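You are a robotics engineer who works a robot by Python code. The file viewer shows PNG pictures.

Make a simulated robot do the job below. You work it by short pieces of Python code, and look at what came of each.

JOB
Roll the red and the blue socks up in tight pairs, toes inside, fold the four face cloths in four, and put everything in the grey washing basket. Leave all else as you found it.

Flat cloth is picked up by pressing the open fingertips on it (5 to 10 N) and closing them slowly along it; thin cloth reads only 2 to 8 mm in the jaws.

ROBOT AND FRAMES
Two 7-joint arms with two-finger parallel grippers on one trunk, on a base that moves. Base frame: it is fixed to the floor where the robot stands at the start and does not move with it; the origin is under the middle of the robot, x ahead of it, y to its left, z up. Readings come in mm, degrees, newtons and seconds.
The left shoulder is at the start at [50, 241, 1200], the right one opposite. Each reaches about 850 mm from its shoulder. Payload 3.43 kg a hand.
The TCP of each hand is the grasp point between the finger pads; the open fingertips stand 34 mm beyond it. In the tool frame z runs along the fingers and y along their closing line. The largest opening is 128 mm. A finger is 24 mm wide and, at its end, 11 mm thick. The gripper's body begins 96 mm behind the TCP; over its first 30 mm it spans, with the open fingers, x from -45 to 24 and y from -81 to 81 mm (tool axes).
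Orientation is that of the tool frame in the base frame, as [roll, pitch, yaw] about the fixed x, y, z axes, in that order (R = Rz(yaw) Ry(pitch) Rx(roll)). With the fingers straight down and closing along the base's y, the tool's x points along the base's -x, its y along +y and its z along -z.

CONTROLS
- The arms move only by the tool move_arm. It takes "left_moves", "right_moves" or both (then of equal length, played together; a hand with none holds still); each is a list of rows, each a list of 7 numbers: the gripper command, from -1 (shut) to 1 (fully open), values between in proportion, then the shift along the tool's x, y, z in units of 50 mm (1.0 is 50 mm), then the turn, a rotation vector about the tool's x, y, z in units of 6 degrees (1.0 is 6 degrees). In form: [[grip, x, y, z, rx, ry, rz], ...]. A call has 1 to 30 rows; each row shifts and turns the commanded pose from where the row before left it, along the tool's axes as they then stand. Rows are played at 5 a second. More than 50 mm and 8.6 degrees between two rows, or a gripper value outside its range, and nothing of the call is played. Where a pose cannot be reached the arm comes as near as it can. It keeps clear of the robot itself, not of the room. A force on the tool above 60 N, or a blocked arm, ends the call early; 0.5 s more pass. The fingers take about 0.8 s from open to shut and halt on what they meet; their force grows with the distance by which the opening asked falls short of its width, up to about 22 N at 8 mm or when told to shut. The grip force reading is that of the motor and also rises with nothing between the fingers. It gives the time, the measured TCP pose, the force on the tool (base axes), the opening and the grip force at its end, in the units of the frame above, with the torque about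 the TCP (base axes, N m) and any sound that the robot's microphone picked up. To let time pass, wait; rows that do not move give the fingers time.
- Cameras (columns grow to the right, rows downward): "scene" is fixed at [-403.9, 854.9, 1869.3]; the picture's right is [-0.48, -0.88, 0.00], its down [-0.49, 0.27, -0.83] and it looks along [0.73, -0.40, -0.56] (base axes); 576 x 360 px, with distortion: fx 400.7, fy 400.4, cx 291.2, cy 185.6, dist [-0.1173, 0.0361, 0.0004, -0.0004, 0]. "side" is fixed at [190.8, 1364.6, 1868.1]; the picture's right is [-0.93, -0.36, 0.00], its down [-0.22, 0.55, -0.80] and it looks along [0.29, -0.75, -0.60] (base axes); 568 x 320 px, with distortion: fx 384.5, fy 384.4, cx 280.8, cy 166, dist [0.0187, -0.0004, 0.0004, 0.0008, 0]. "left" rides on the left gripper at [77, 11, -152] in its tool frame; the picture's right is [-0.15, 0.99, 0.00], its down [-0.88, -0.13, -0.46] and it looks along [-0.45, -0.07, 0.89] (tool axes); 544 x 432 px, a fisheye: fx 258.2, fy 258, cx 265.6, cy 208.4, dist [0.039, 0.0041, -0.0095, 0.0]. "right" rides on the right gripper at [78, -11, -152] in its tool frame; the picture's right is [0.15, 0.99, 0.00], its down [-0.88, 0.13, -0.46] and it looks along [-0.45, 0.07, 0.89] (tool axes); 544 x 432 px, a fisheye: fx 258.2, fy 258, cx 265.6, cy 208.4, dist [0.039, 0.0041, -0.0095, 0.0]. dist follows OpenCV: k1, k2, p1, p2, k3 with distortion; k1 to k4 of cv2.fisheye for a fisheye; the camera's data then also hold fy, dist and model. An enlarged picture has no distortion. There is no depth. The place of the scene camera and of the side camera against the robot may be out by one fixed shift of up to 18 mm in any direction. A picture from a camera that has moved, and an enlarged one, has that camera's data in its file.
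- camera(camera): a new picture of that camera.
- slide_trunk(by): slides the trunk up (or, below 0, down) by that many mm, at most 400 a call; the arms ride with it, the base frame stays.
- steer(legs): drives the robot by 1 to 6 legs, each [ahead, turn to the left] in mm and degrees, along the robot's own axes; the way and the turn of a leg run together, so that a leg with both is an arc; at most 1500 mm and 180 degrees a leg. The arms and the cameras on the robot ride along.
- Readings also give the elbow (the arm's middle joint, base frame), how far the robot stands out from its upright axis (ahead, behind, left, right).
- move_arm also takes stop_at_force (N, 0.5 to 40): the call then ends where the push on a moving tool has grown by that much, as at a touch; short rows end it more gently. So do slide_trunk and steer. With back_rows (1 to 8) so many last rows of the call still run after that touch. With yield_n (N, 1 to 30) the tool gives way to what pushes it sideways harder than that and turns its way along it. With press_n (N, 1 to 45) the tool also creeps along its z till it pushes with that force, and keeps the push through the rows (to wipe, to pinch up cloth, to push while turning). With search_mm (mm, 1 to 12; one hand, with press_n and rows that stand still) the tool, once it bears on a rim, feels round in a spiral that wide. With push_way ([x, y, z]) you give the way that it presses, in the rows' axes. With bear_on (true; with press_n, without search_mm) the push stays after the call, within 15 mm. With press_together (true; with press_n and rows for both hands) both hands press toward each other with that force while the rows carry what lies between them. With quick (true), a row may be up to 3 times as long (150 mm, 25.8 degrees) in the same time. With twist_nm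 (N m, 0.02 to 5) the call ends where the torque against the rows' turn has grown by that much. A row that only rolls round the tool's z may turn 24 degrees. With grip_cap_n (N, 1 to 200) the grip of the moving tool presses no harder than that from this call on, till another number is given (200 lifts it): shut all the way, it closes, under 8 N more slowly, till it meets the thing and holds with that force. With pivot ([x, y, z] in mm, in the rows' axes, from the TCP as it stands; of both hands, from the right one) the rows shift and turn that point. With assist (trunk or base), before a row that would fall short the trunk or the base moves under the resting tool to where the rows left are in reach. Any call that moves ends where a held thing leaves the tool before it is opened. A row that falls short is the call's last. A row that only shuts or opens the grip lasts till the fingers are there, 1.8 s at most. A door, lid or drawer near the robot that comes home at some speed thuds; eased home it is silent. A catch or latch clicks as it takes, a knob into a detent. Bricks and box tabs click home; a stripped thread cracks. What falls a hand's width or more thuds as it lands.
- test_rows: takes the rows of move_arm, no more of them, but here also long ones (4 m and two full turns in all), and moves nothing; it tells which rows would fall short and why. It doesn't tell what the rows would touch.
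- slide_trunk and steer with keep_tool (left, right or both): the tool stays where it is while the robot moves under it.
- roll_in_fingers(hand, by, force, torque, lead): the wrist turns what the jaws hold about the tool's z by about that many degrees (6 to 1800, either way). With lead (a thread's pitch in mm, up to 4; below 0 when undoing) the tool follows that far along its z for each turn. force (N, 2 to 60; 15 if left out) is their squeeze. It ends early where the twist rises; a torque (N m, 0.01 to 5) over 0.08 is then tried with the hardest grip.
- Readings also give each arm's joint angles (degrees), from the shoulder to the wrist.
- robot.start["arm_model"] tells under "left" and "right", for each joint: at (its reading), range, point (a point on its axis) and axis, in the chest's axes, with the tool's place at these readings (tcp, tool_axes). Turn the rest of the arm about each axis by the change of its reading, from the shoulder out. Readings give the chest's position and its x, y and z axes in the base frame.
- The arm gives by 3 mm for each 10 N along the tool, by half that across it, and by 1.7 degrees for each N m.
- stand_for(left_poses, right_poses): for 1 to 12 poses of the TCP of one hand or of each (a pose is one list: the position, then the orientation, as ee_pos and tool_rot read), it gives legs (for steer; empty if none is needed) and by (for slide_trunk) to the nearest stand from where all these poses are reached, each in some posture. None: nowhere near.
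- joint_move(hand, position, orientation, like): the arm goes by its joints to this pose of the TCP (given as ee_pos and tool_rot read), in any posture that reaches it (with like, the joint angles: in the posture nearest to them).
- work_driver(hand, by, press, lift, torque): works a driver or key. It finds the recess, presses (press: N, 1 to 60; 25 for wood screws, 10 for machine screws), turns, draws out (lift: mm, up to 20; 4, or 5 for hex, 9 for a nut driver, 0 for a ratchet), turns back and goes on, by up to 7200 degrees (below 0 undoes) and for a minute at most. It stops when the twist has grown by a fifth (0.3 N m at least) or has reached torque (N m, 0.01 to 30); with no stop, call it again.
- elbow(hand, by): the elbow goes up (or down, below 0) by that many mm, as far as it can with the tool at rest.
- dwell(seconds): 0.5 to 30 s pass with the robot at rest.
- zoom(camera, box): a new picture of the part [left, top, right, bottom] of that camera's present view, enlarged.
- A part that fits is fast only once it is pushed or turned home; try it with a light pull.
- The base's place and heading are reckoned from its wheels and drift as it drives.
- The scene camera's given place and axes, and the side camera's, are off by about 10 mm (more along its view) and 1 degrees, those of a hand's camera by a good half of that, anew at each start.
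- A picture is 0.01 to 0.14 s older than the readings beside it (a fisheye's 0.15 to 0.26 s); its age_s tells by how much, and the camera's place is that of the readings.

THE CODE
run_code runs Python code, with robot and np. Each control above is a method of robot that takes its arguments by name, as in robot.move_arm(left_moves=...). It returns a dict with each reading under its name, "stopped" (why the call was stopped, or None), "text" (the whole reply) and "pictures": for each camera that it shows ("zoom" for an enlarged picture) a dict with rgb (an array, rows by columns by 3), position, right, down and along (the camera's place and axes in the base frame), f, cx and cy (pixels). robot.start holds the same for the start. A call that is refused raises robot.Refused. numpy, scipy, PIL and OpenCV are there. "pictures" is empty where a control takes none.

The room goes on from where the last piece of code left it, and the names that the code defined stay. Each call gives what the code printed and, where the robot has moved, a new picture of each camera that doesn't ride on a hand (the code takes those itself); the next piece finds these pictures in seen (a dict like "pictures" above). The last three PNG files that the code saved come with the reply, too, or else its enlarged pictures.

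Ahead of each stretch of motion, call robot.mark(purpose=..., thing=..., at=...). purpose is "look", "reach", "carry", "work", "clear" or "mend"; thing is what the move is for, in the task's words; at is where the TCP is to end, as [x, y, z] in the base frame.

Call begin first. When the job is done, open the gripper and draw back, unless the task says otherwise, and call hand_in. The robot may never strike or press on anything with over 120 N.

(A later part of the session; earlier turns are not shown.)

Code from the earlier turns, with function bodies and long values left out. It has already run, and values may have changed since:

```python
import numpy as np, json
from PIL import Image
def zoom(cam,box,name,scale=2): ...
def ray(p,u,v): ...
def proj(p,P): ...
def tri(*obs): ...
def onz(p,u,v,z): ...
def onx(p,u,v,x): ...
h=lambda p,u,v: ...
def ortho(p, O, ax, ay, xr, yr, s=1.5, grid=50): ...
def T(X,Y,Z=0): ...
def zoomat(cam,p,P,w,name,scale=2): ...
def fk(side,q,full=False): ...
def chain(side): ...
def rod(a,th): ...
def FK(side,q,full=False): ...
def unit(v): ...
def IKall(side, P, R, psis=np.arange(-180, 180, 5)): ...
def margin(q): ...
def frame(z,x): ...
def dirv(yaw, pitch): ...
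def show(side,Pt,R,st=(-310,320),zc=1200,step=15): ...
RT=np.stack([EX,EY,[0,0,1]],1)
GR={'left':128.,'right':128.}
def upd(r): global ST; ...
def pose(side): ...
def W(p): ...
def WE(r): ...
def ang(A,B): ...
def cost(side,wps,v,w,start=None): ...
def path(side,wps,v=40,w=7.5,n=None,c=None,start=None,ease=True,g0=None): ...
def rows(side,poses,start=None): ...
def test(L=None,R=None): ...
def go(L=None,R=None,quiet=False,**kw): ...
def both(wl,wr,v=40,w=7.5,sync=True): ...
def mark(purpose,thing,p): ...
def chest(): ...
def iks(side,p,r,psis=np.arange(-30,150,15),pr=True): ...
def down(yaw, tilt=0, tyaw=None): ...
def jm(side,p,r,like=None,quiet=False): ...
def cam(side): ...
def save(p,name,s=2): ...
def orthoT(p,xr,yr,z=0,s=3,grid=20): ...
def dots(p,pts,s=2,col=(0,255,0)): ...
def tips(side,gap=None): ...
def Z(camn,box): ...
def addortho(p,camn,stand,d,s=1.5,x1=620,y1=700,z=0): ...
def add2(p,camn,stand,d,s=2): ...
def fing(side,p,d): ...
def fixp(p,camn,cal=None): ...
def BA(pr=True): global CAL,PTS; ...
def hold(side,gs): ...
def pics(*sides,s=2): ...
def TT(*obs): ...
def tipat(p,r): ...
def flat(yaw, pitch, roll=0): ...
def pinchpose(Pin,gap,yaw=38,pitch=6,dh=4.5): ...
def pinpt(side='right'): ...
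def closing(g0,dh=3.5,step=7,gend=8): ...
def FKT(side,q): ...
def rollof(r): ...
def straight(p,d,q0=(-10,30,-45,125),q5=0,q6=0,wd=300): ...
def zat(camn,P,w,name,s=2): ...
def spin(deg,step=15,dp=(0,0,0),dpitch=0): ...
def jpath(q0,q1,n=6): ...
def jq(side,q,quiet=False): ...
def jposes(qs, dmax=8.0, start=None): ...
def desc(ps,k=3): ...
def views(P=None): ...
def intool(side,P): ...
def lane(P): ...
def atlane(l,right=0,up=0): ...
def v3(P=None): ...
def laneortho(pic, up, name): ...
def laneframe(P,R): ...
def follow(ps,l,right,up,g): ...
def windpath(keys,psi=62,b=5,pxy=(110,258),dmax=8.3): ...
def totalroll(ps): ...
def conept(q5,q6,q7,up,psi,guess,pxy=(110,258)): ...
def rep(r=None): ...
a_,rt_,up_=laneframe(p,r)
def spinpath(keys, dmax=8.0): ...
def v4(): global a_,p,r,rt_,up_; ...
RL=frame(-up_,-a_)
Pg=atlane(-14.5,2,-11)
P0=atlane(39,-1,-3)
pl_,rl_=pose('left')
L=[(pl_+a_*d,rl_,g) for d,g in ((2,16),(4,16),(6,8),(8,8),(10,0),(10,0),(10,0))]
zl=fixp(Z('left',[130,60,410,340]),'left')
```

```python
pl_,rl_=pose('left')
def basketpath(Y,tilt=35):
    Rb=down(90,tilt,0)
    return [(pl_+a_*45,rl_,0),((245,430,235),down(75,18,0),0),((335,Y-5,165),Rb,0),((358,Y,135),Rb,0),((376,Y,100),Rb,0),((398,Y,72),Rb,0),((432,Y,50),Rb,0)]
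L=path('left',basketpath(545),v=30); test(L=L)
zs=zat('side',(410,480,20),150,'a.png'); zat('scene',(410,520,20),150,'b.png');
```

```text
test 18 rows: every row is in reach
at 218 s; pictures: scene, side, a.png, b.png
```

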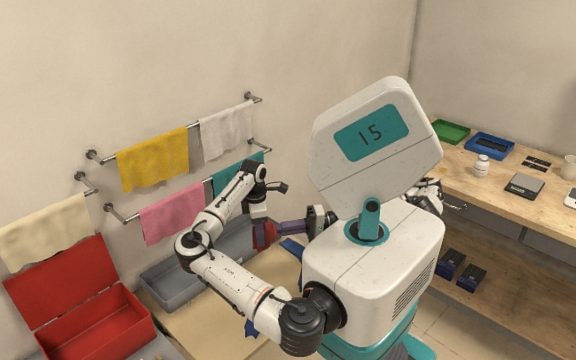

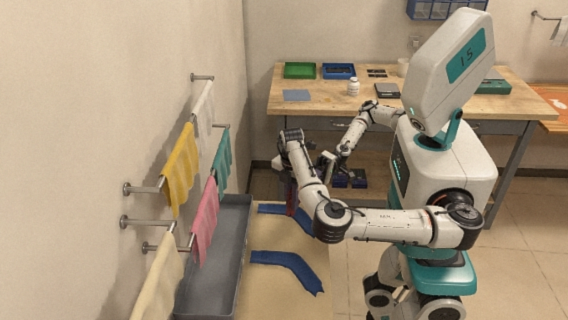

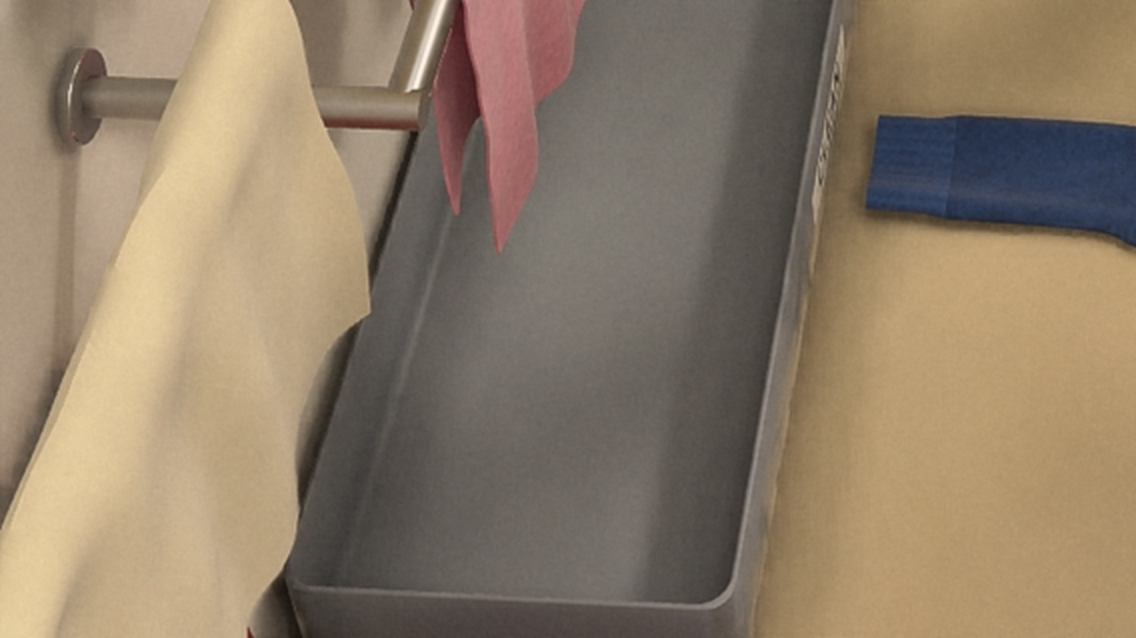

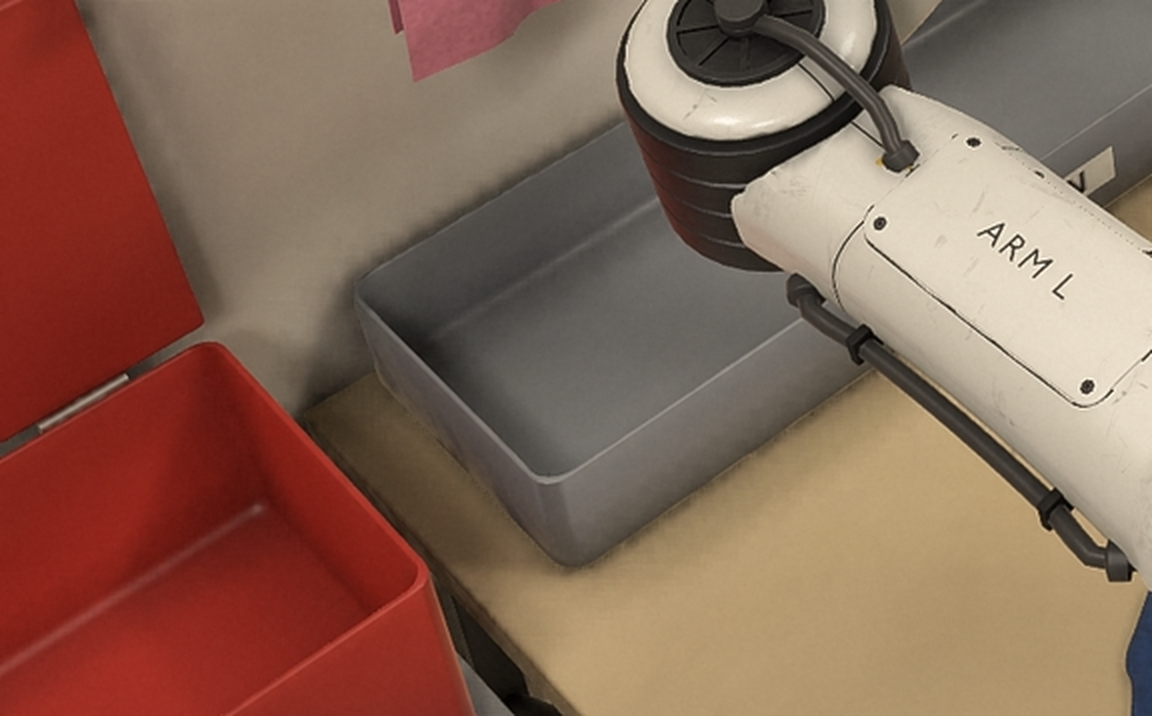

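```python
wp=basketpath(540)
L=[(pl_+a_*d,rl_,0) for d in (4,11,20,32)]
L+=path('left',[(pl_+a_*60-[0,0,4],rl_,0)]+wp[1:4],v=32,start=(pl_+a_*32,rl_),g0=0,ease=True)
mark('carry','rolled red socks',L[-1][0]); go(L=L)
P_=pose('left')[0]
save(fixp(Z('left',[150,90,390,330]),'left'),'a.png'); zat('side',P_-[0,0,30],80,'b.png'); zat('scene',P_-[0,0,30],100,'c.png');
```

```text
L p [357.9 540.5 135.6] z [ 0.57  0.01 -0.82] x [ 0.   -1.   -0.01] F [-2.8  0.4  1.8] gap 12.6 gf 7.1 q [ 77.  36. -92.  78.  53. -56. 144.]
R p [111.6 256.8 300.3] z [ 0.57  0.82 -0.02] x [-0.81  0.57 -0.14] F [ 2.9 -2.  -4.2] gap 8.2 gf 0.1 q [  39.   66.  -68.  134.  -49.  -11. -170.]
t 221.6 stopped None chestz 1200.6 {}
at 222 s; pictures: scene, side, a.png, b.png, c.png
```

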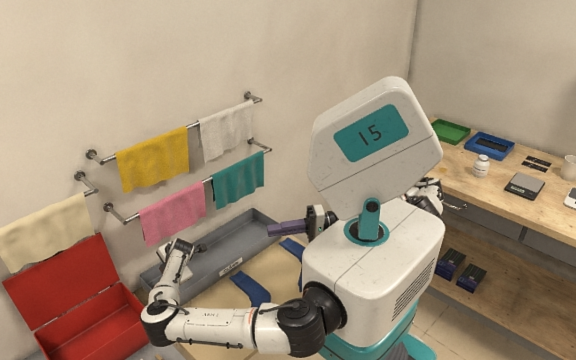

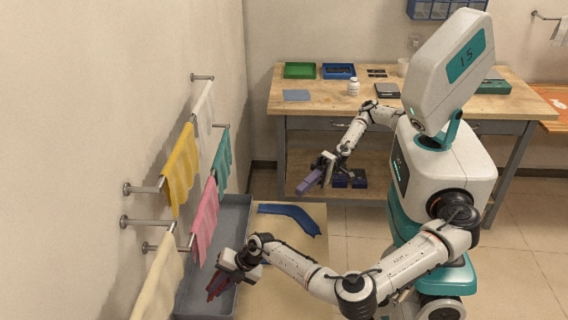

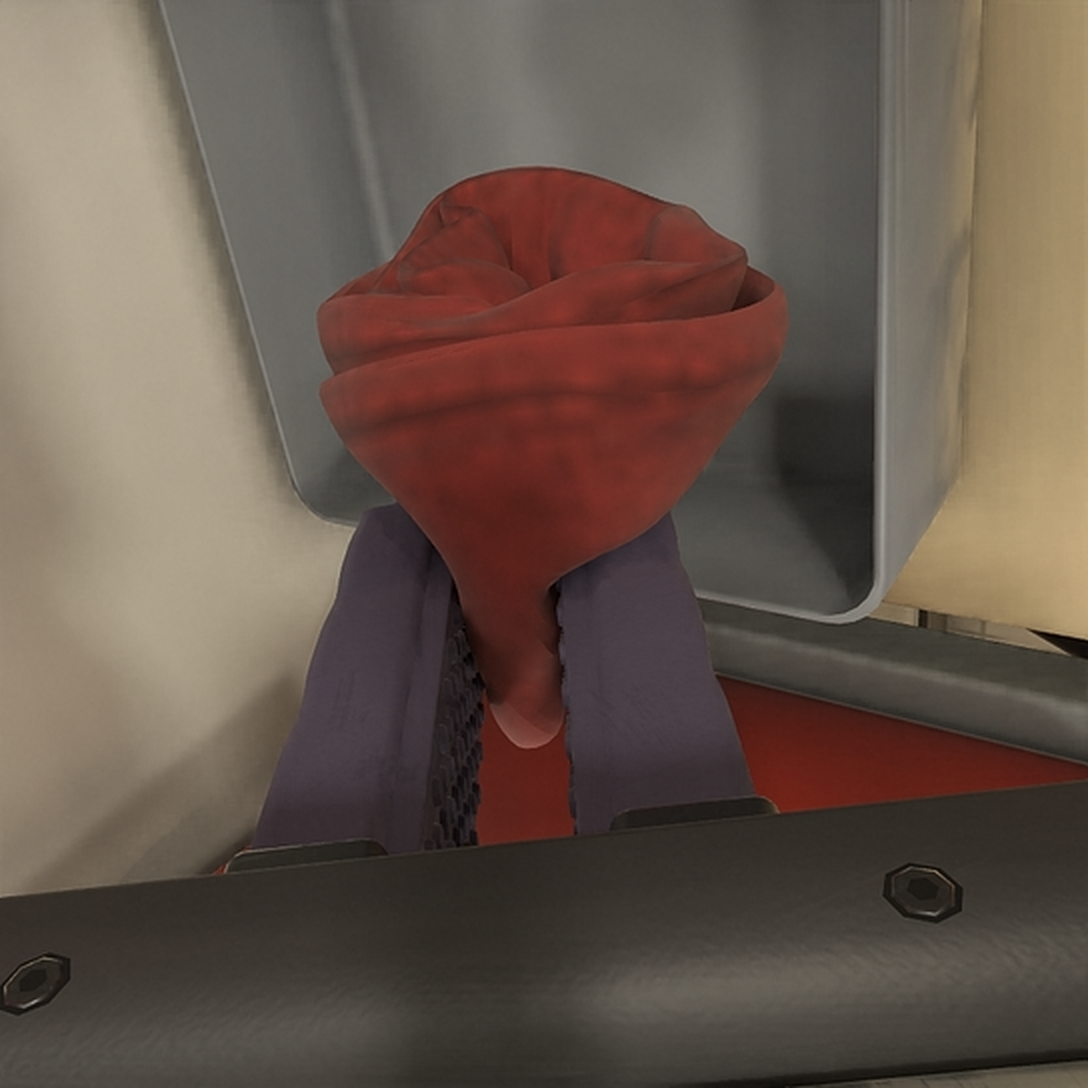

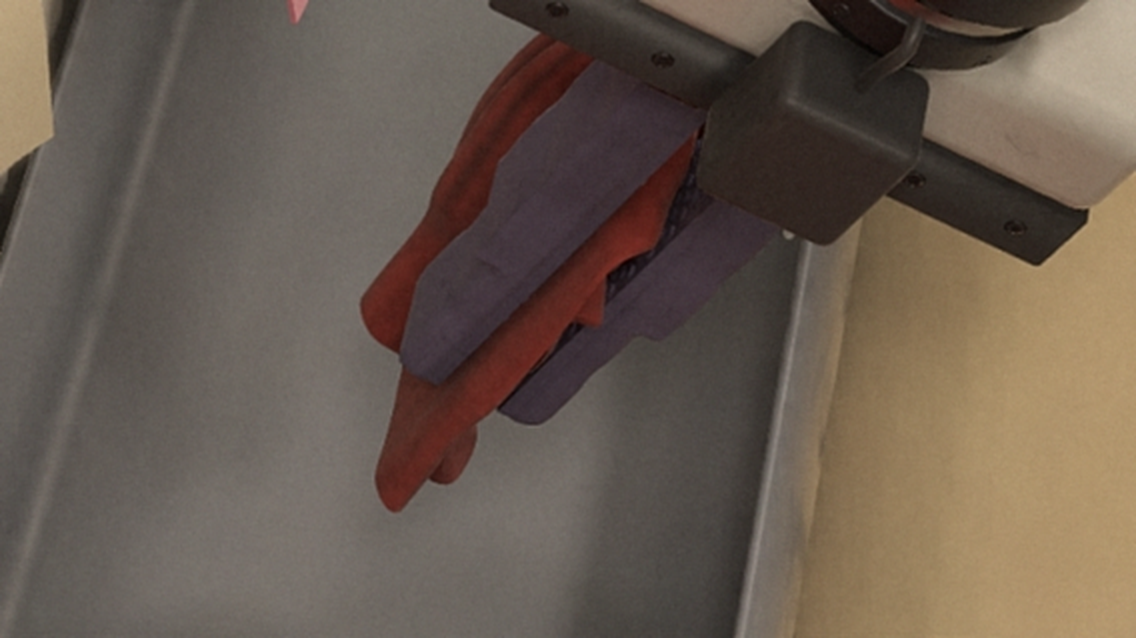

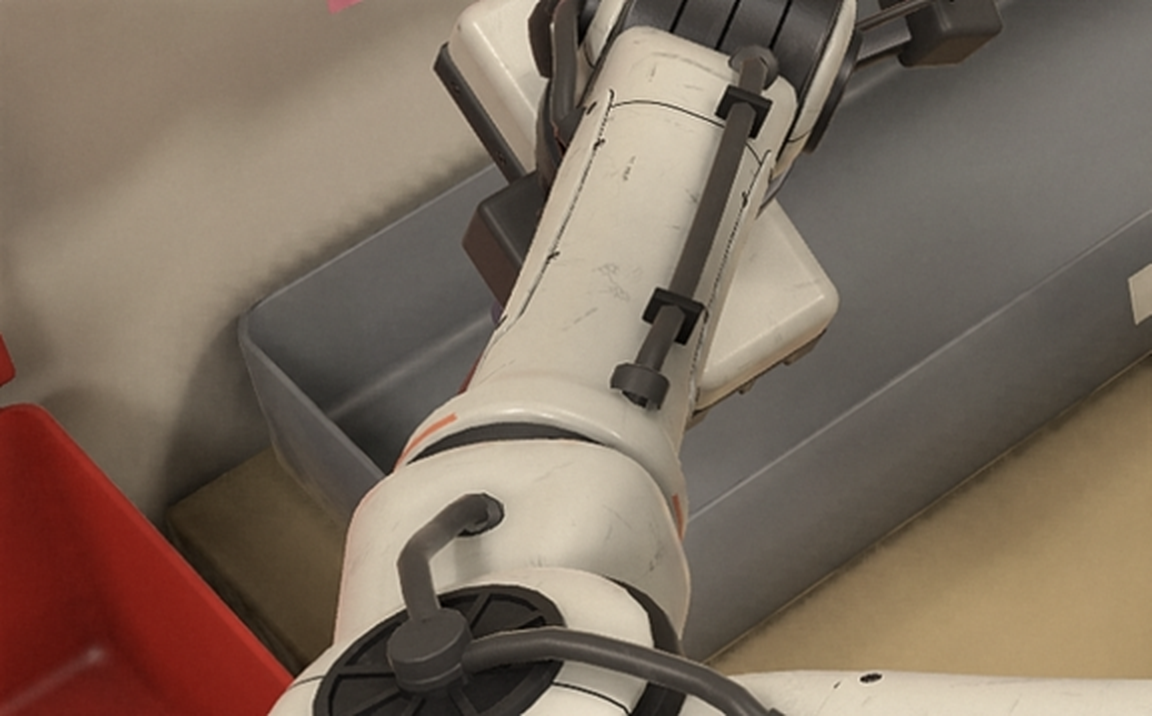

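```python
Yr=540
L=path('left',[((366,Yr,100),down(90,22,0),0),((370,Yr,78),down(90,20,0),0),((388,Yr,67),down(90,24,0),0),((412,Yr,58),down(90,30,0),0),((432,Yr,52),down(90,35,0),0)],v=14,w=5)
t=test(L=L)
if 'every' in t:
    mark('carry','rolled red socks',L[-1][0]); go(L=L)
    P_=pose('left')[0]
    save(fixp(Z('left',[150,70,390,310]),'left'),'a.png'); zat('side',P_-[0,0,20],70,'b.png'); zat('right',P_-[0,0,20],90,'c.png');
```

```text
test 11 rows: every row is in reach
L p [431.5 539.6  53.2] z [ 0.58 -0.   -0.82] x [ 0.   -1.    0.01] F [-2.3  1.8  1.8] gap 12.2 gf 7.1 q [ 70.  16. -88.  37.  62. -40. 123.]
R p [111.5 256.7 300.6] z [ 0.57  0.82 -0.02] x [-0.81  0.57 -0.14] F [ 3.1 -1.5 -4. ] gap 8.2 gf 0.1 q [  39.   66.  -68.  134.  -49.  -11. -170.]
t 225.1 stopped None chestz 1200.7 {}
at 226 s; pictures: scene, side, a.png, b.png, c.png
```

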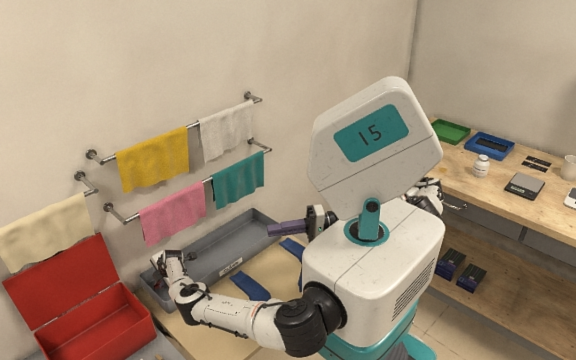

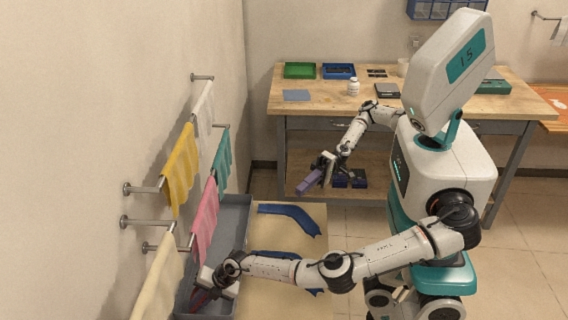

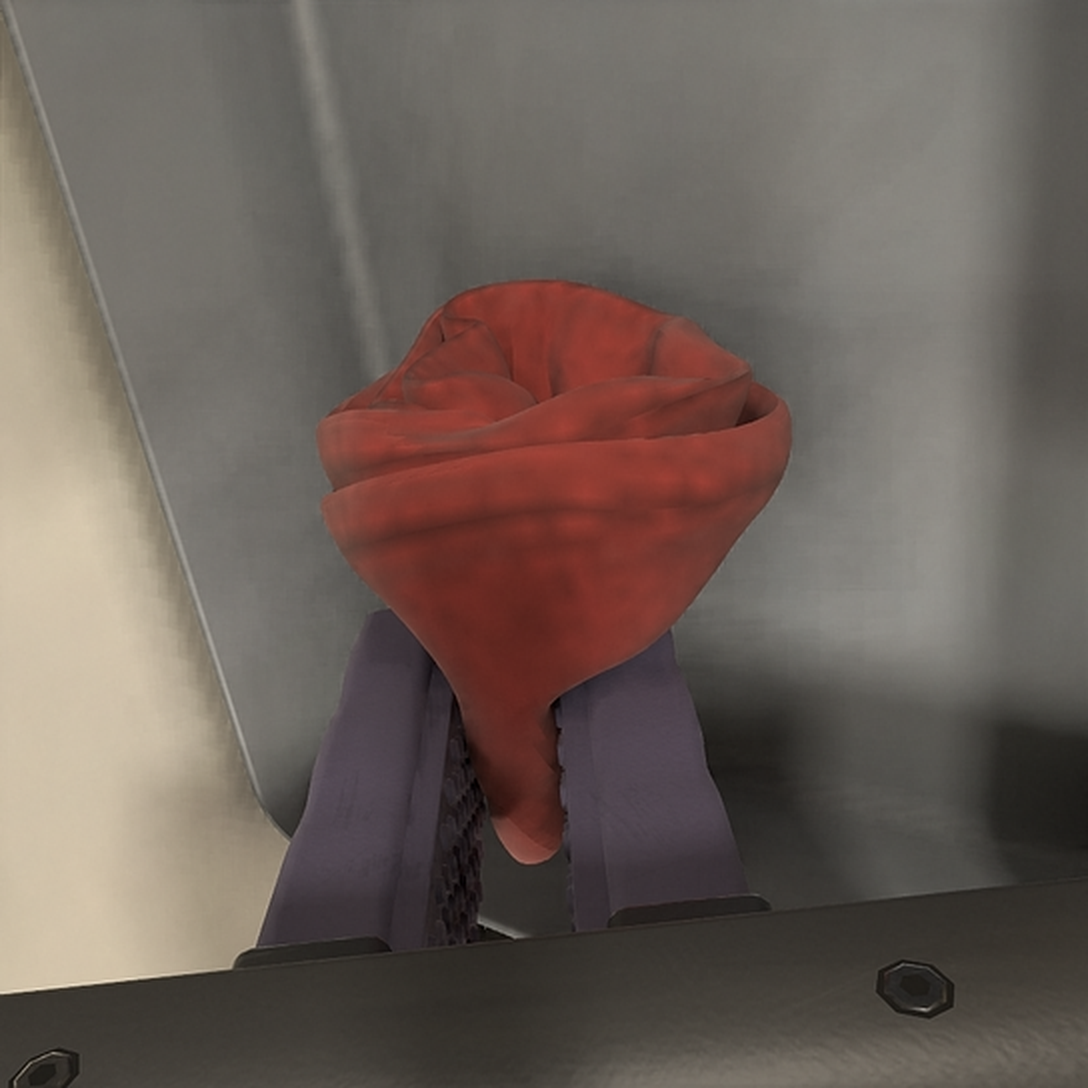

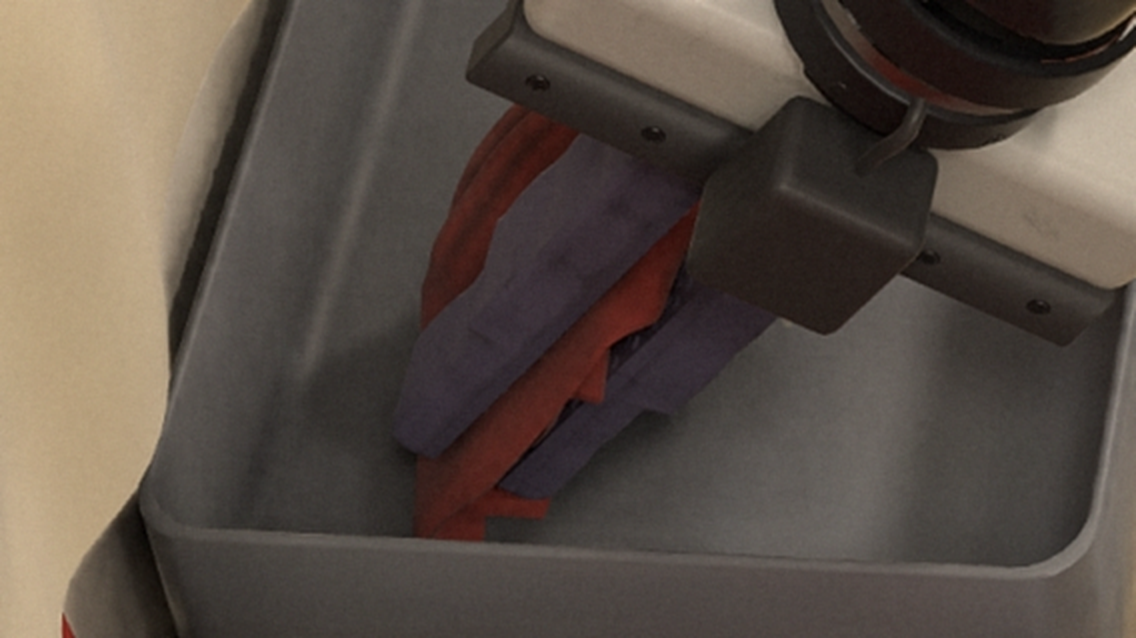

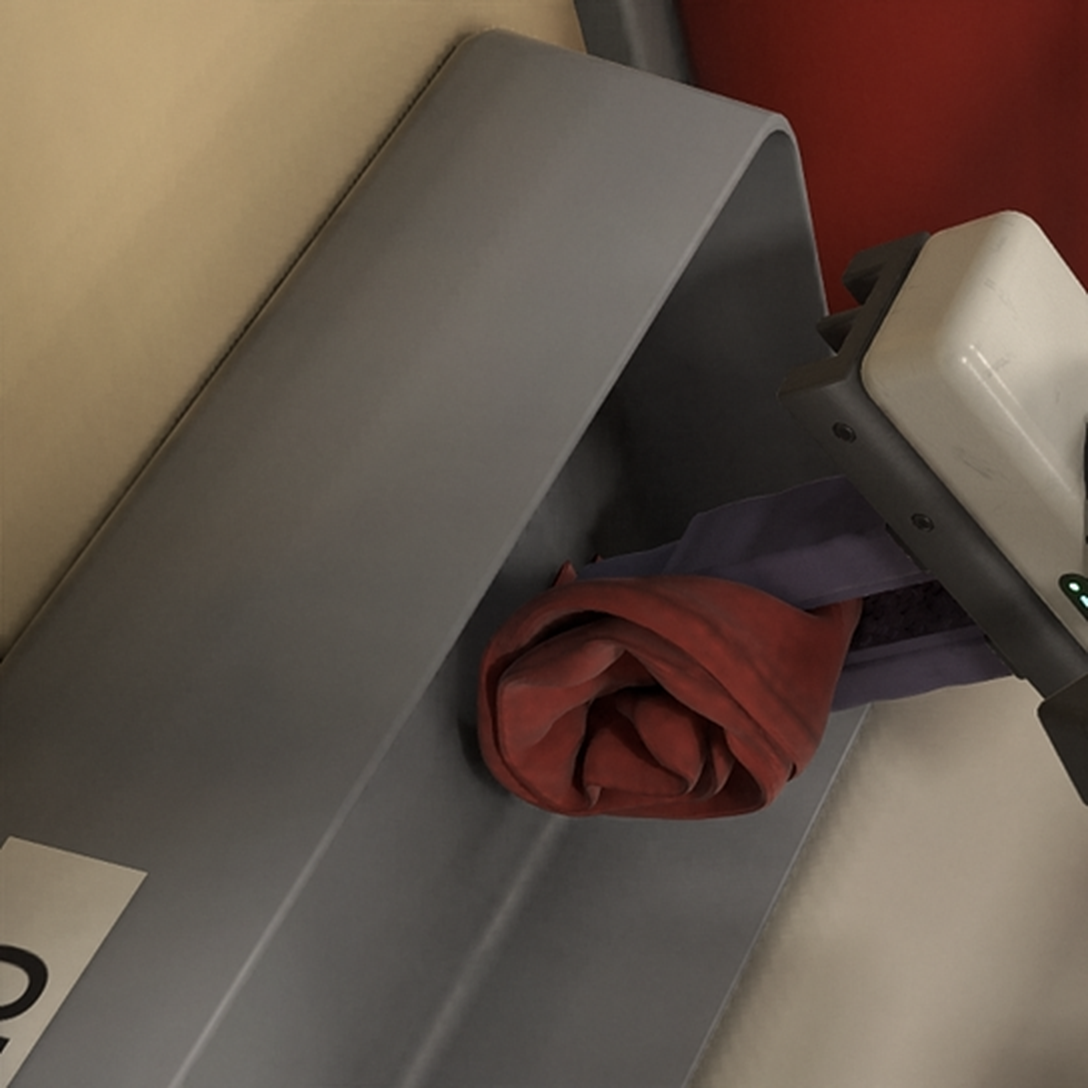

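```python
pl_,rl_=pose('left'); Rb=down(90,35,0)
def release(P0,g0,gs,tilt=35):
    c,s=np.cos(np.radians(tilt)),np.sin(np.radians(tilt))
    return [(P0+np.array([-c,0,s])*(g-g0)/2,down(90,tilt,0),g) for g in gs]
L=release(np.array([431.5,540,53]),12,[20,32,46,60,72,80])
Pe=L[-1][0]
L+=[(Pe+d,Rb,80) for d in ([-5,0,4],[-13,0,14],[-24,0,30],[-36,0,48],[-48,0,64])]
t=test(L=L)
if 'every' in t:
    mark('clear','rolled red socks',L[-1][0]); go(L=L,grip_cap_n=200)
    zl=zat('left',(420,525,25),130,'a.png'); zat('side',(420,525,25),60,'b.png'); zat('right',(420,525,25),70,'c.png');
```

```text
test 11 rows: every row is in reach
L p [355.7 539.9 136.4] z [ 0.58  0.   -0.82] x [-0. -1. -0.] F [-2.   2.4  1.6] gap 79.9 gf 0.0 q [ 78.  37. -92.  79.  53. -55. 145.]
R p [111.6 256.8 300.5] z [ 0.57  0.82 -0.02] x [-0.81  0.57 -0.14] F [ 3.2 -1.9 -4.4] gap 8.2 gf 0.0 q [  39.   66.  -68.  134.  -48.  -11. -170.]
t 231.3 stopped None chestz 1200.1 {}
at 231 s; pictures: scene, side, a.png, b.png, c.png
```

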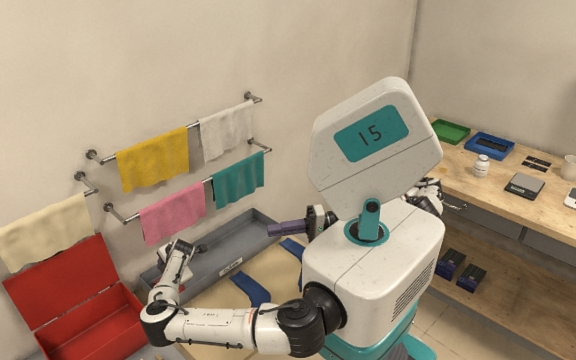

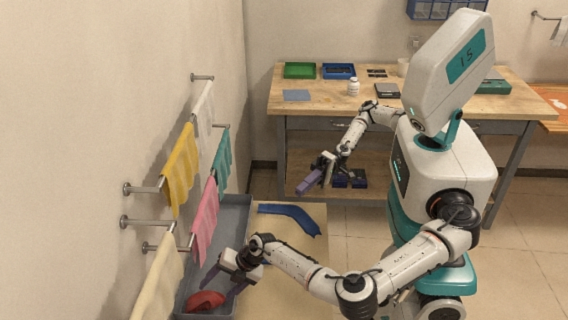

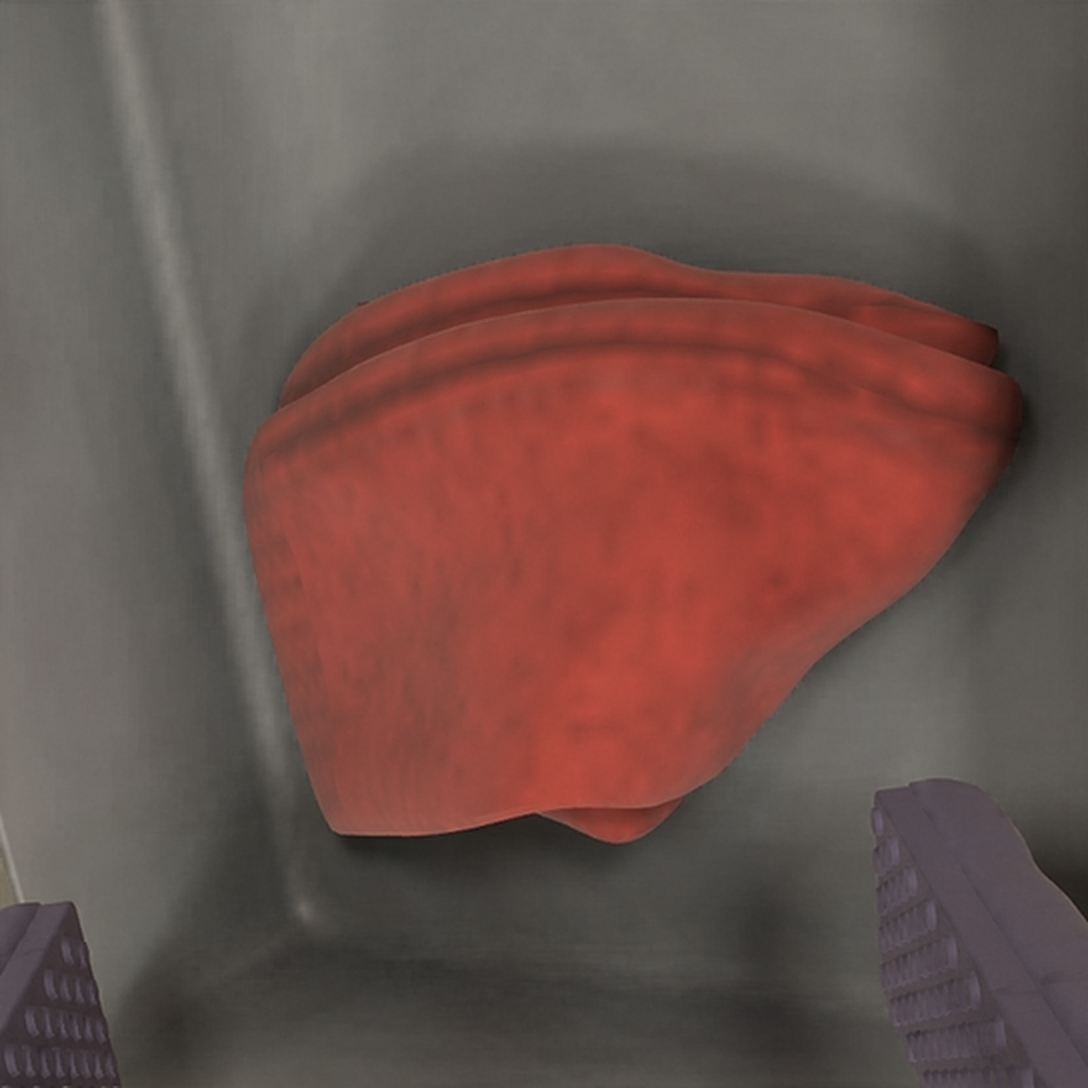

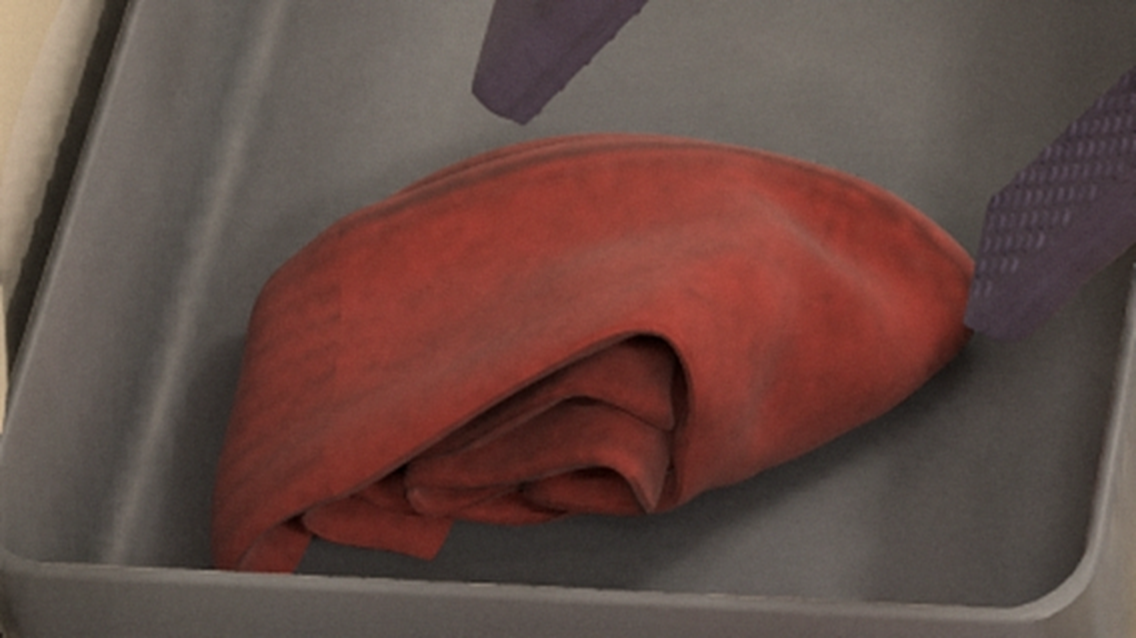

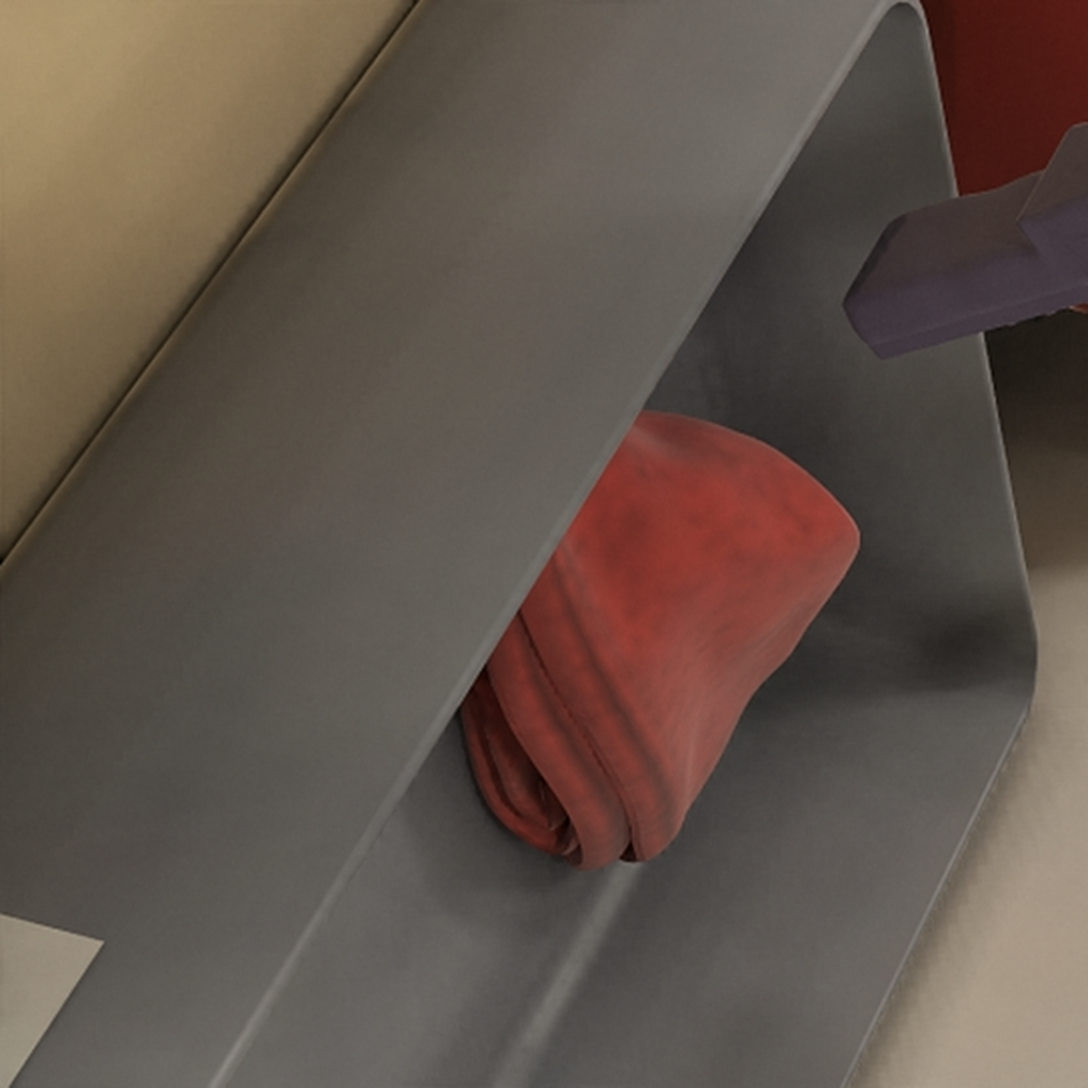

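```python
zl=zat('left',(420,525,25),190,'a.png')
Image.fromarray(orthoT(zl,(320,510),(450,610),z=22,s=5,grid=10)).save('a.png')
zs=zat('side',(420,525,25),70,'x.png')
Image.fromarray(orthoT(zs,(320,510),(450,610),z=22,s=5,grid=10)).save('b.png')
Image.fromarray(ortho(zs,W([0,556,0]),RT@np.array([0,0,1.]),RT@np.array([1.,0,0]),(-20,110),(330,500),s=5,grid=10)).save('c.png')
```

```text
at 231 s; pictures: x.png, b.png, c.png
```

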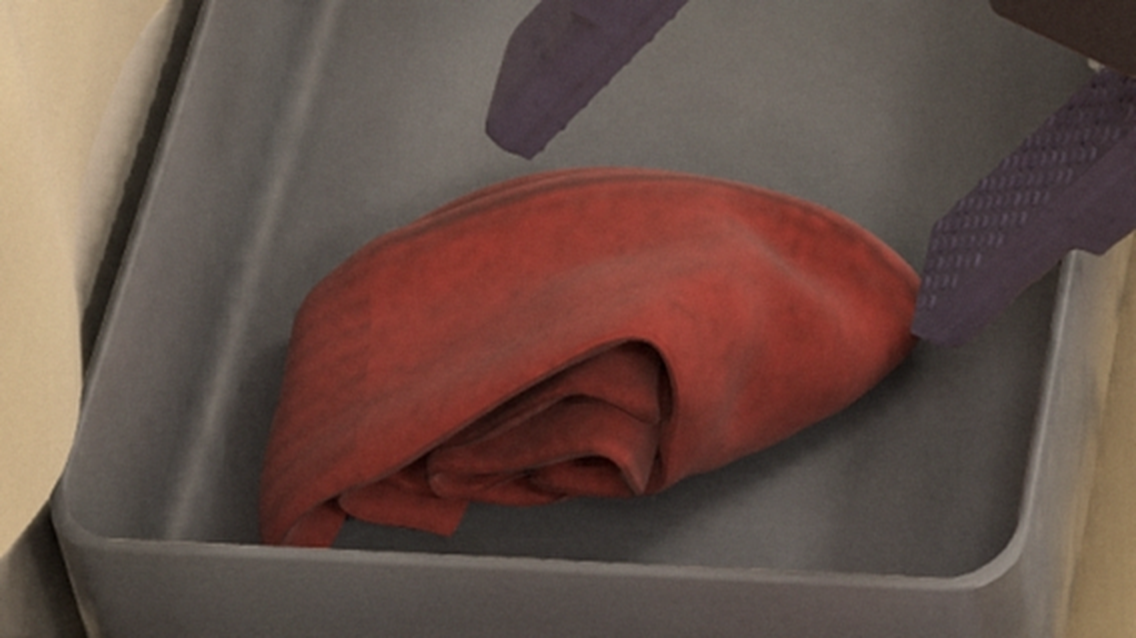

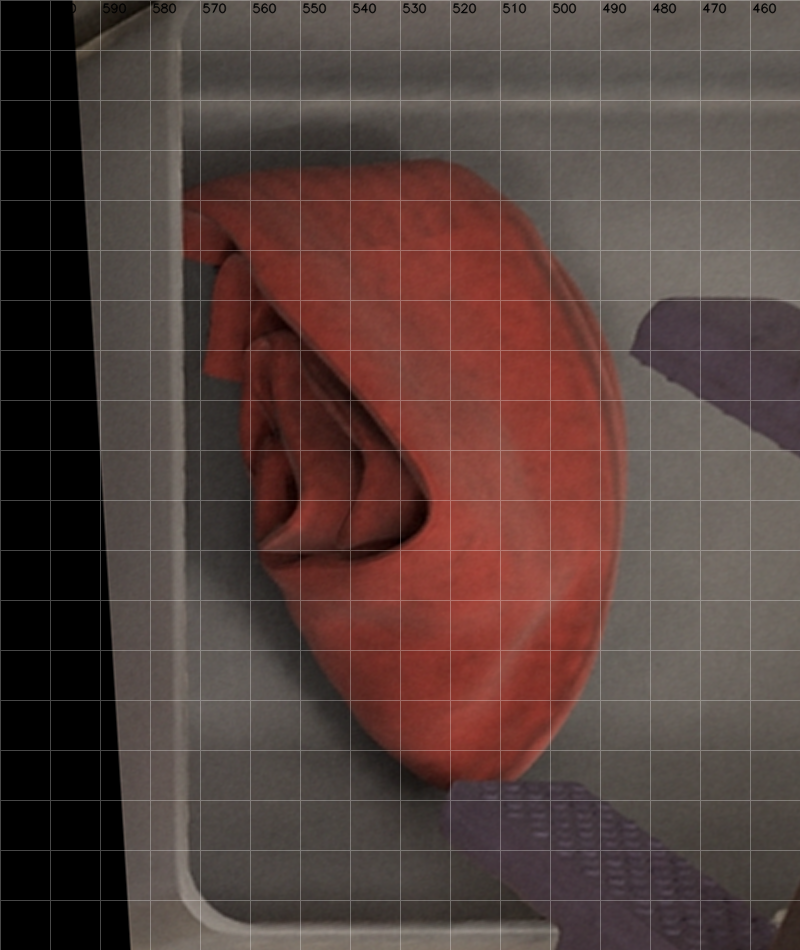

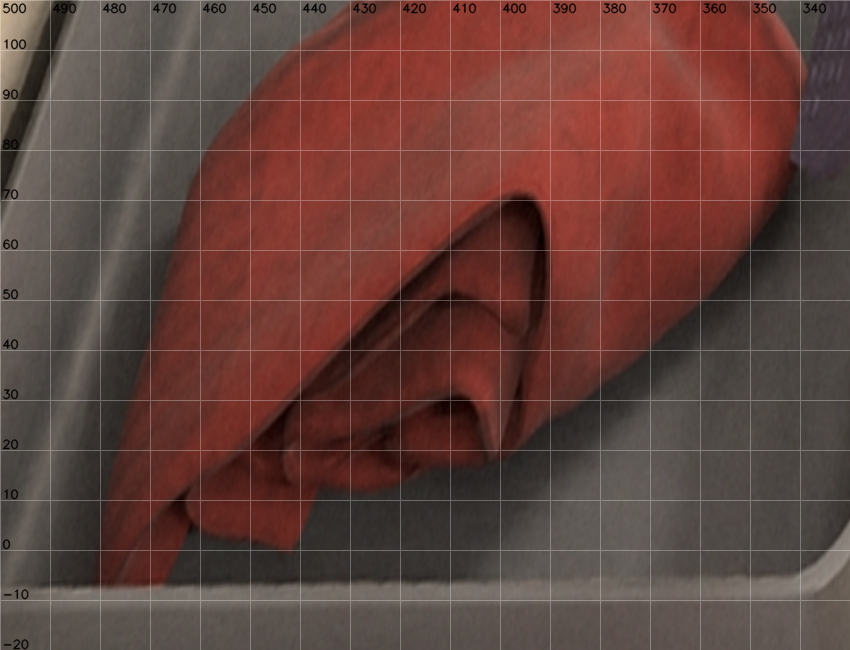

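```python
PS=[20,40,60,80]
for yw in (32,-148): iks('left',(65,428,41),down(yw),PS); iks('left',(60,330,41),down(yw+109),PS)
iks('left',(50,368,22),flat(-45,6),[0,10,20,30,45,60])
iks('left',(112,375,330),flat(-48,-2),[40,50,60,70])
for yw in (32,-148): iks('right',(66,167,41),down(yw),PS); iks('right',(60,330,41),down(yw+109),PS); iks('right',(170,460,260),down(yw+109),PS)
rep()
```

```text
left [ 65 428  41]
    40 [  25.   18.  -44.  108.   33. -112.   83.] elb [-122.  643.  181.] m 3
    40 [  25.   18.  -44.  108. -147.  112.  -97.] elb [-122.  643.  181.] m 3
    60 [  39.   28.  -62.  108.   48. -101.   96.] elb [-77. 689. 232.] m 14
    60 [  39.   28.  -62.  108. -132.  101.  -84.] elb [-77. 689. 232.] m 14
    80 [ 57.  33. -83. 108.  60. -88. 106.] elb [-34. 711. 298.] m 27
    80 [  57.   33.  -83.  108. -120.   88.  -74.] elb [-34. 711. 298.] m 27
left [ 60 330  41]
    40 [  31.    6.  -54.   99.   30. -111. -159.] elb [-92. 572. 185.] m 4
    40 [  31.    6.  -54.   99. -150.  111.   21.] elb [-92. 572. 185.] m 4
    60 [  44.   13.  -69.   99.   46. -102. -146.] elb [-43. 609. 230.] m 13
    60 [  44.   13.  -69.   99. -134.  102.   34.] elb [-43. 609. 230.] m 13
    80 [  59.   16.  -86.   99.   60.  -89. -137.] elb [ -0. 624. 290.] m 26
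    80 [  59.   16.  -86.   99. -120.   89.   43.] elb [ -0. 624. 290.] m 26
left [ 65 428  41]
    40 [  25.   18.  -44.  108.   33. -112.  -97.] elb [-122.  643.  181.] m 3
    40 [  25.   18.  -44.  108. -147.  112.   83.] elb [-122.  643.  181.] m 3
    60 [  39.   28.  -62.  108.   48. -101.  -84.] elb [-77. 689. 232.] m 14
    60 [  39.   28.  -62.  108. -132.  101.   96.] elb [-77. 689. 232.] m 14
    80 [ 57.  33. -83. 108.  60. -88. -74.] elb [-34. 711. 298.] m 27
    80 [  57.   33.  -83.  108. -120.   88.  106.] elb [-34. 711. 298.] m 27
left [ 60 330  41]
    40 [  31.    6.  -54.   99.   30. -111.   21.] elb [-92. 572. 185.] m 4
    40 [  31.    6.  -54.   99. -150.  111. -159.] elb [-92. 572. 185.] m 4
    60 [  44.   13.  -69.   99.   46. -102.   34.] elb [-43. 609. 230.] m 13
    60 [  44.   13.  -69.   99. -134.  102. -146.] elb [-43. 609. 230.] m 13
    80 [ 59.  16. -86.  99.  60. -89.  43.] elb [ -0. 624. 290.] m 26
    80 [  59.   16.  -86.   99. -120.   89. -137.] elb [ -0. 624. 290.] m 26
left [ 50 368  22]
    0 [-29.   1.  -5. 100. 102. -41.  68.] elb [-392.  561.  163.] m 24
    0 [ -29.    1.   -5.  100.  -78.   41. -112.] elb [-392.  561.  163.] m 24
    10 [-27.   9. -12. 100. 111. -33.  64.] elb [-385.  599.  163.] m 32
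    10 [ -27.    9.  -12.  100.  -69.   33. -116.] elb [-385.  599.  163.] m 32
    20 [-25.  16. -19. 100. 124. -26.  57.] elb [-373.  635.  166.] m 39
    20 [ -25.   16.  -19.  100.  -56.   26. -123.] elb [-373.  635.  166.] m 39
    30 [-22.  23. -27. 100. 142. -21.  44.] elb [-355.  668.  170.] m 22
    30 [ -22.   23.  -27.  100.  -38.   21. -136.] elb [-355.  668.  170.] m 36
    45 [ -15.   32.  -40.  100.    5.   17. -171.] elb [-318.  711.  181.] m 1
    60 [  -5.   40.  -56.  100. -136.  -22.  -23.] elb [-273.  743.  196.] m 28
    60 [ -5.  40. -56. 100.  44.  22. 157.] elb [-273.  743.  196.] m 15
left [112 375 330]
    40 [  -0.   36.  -20.  140. -135.   27.   -5.] elb [-244.  734.  190.] m 4
    50 [   5.   44.  -27.  140.   31.  -21. -166.] elb [-226.  768.  220.] m 4
    50 [   5.   44.  -27.  140. -149.   21.   14.] elb [-226.  768.  220.] m 4
    60 [  12.   52.  -36.  140.    8.  -18. -139.] elb [-205.  796.  254.] m 4
    70 [  23.   59.  -49.  140.  -18.  -19. -109.] elb [-183.  816.  292.] m 4
    70 [ 23.  59. -49. 140. 162.  19.  71.] elb [-183.  816.  292.] m 2
right [ 66 167  41]
    40 [  22.   23.  -39.  111.   34. -112.   15.] elb [-135.  -35.  182.] m 3
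    40 [  22.   23.  -39.  111. -146.  112. -165.] elb [-135.  -35.  182.] m 3
    60 [  36.   34.  -57.  111.   49. -100.   28.] elb [-94. -84. 236.] m 15
    60 [  36.   34.  -57.  111. -131.  100. -152.] elb [-94. -84. 236.] m 15
    80 [ 55.  40. -81. 111.  60. -87.  38.] elb [ -51. -109.  304.] m 28
    80 [  55.   40.  -81.  111. -120.   87. -142.] elb [ -51. -109.  304.] m 28
right [ 60 330  41]
    40 [  32.    2.  -56.   95.   29. -110.  -79.] elb [-84.  81. 188.] m 5
    40 [  32.    2.  -56.   95. -151.  110.  101.] elb [-84.  81. 188.] m 5
    60 [  45.    9.  -71.   95.   46. -101.  -67.] elb [-34.  48. 232.] m 14
    60 [  45.    9.  -71.   95. -134.  101.  113.] elb [-34.  48. 232.] m 14
    80 [ 60.  12. -87.  95.  60. -89. -58.] elb [  8.  34. 290.] m 26
    80 [  60.   12.  -87.   95. -120.   89.  122.] elb [  8.  34. 290.] m 26
right [170 460 260]
    80 [  86.  -21.  -69.   45.   72. -103.  -77.] elb [ 24. 204. 435.] m 2
    80 [  86.  -21.  -69.   45. -108.  103.  103.] elb [ 24. 204. 435.] m 2
right [ 66 167  41]
    40 [  22.   23.  -39.  111.   34. -112. -165.] elb [-135.  -35.  182.] m 3
    40 [  22.   23.  -39.  111. -146.  112.   15.] elb [-135.  -35.  182.] m 3
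    60 [  36.   34.  -57.  111.   49. -100. -152.] elb [-94. -84. 236.] m 15
    60 [  36.   34.  -57.  111. -131.  100.   28.] elb [-94. -84. 236.] m 15
    80 [  55.   40.  -81.  111.   60.  -87. -142.] elb [ -51. -109.  304.] m 28
    80 [  55.   40.  -81.  111. -120.   87.   38.] elb [ -51. -109.  304.] m 28
right [ 60 330  41]
    40 [  32.    2.  -56.   95.   29. -110.  101.] elb [-84.  81. 188.] m 5
    40 [  32.    2.  -56.   95. -151.  110.  -79.] elb [-84.  81. 188.] m 5
    60 [  45.    9.  -71.   95.   46. -101.  113.] elb [-34.  48. 232.] m 14
    60 [  45.    9.  -71.   95. -134.  101.  -67.] elb [-34.  48. 232.] m 14
    80 [ 60.  12. -87.  95.  60. -89. 122.] elb [  8.  34. 290.] m 26
    80 [  60.   12.  -87.   95. -120.   89.  -58.] elb [  8.  34. 290.] m 26
right [170 460 260]
    80 [  86.  -21.  -69.   45.   72. -103.  103.] elb [ 24. 204. 435.] m 2
    80 [  86.  -21.  -69.   45. -108.  103.  -77.] elb [ 24. 204. 435.] m 2
L p [355.7 539.9 136.4] z [ 0.58  0.   -0.82] x [-0. -1. -0.] F [-2.   2.4  1.6] gap 79.9 gf 0.0 q [ 78.  37. -92.  79.  53. -55. 145.]
R p [111.6 256.8 300.5] z [ 0.57  0.82 -0.02] x [-0.81  0.57 -0.14] F [ 3.2 -1.9 -4.4] gap 8.2 gf 0.0 q [  39.   66.  -68.  134.  -48.  -11. -170.]
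at 231 s; pictures: none, as the robot has not moved
```

```python
mark('reach','toe of a blue sock',(66,167,41))
jm('right',np.array([68,165,150.]),down(32),like=[55,40,-81,111,60,-87,38],quiet=True)
pl_,rl_=pose('left')
L=path('left',[((270,515,170),down(50,15,0),70),((170,475,170),down(-50),50),((65,428,125),down(-148),36)],v=40,w=8.3)
Rr=path('right',[((67,166,115),down(32),36)],n=8); Rr=hold('right',[GR['right']]*(len(L)-8))+Rr
print(len(L)); t=test(L=L,R=Rr)
if 'every' in t or t.count('reach')>=2 and 'short' not in t:
    mark('reach','toes of the blue socks',L[-1][0]); go(L=L,R=Rr)
    zl=fixp(Z('left',[110,20,430,340]),'left'); Image.fromarray(orthoT(zl,(-10,170),(340,520),z=6,s=5,grid=10)).save('a.png')
    zr=fixp(Z('right',[110,20,430,340]),'right'); Image.fromarray(orthoT(zr,(-10,170),(70,250),z=6,s=5,grid=10)).save('b.png')
```

```text
31
test 31 rows: every row is in reach
L p [ 65.1 428.6 125. ] z [-0. -0. -1.] x [ 0.85  0.53 -0.01] F [0.3 1.  0.3] gap 37.1 gf 0.1 q [  86.   34. -102.  115.   81.  -78.  -66.]
R p [ 66.9 165.7 115.4] z [-0. -0. -1.] x [-0.85 -0.53  0.  ] F [-0.2  0.9  1.9] gap 37.1 gf 0.1 q [ 60.  41. -74. 118.  68. -96.  40.]
t 243.1 stopped None chestz 1201.1 {}
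at 243 s; pictures: scene, side, a.png, b.png
```

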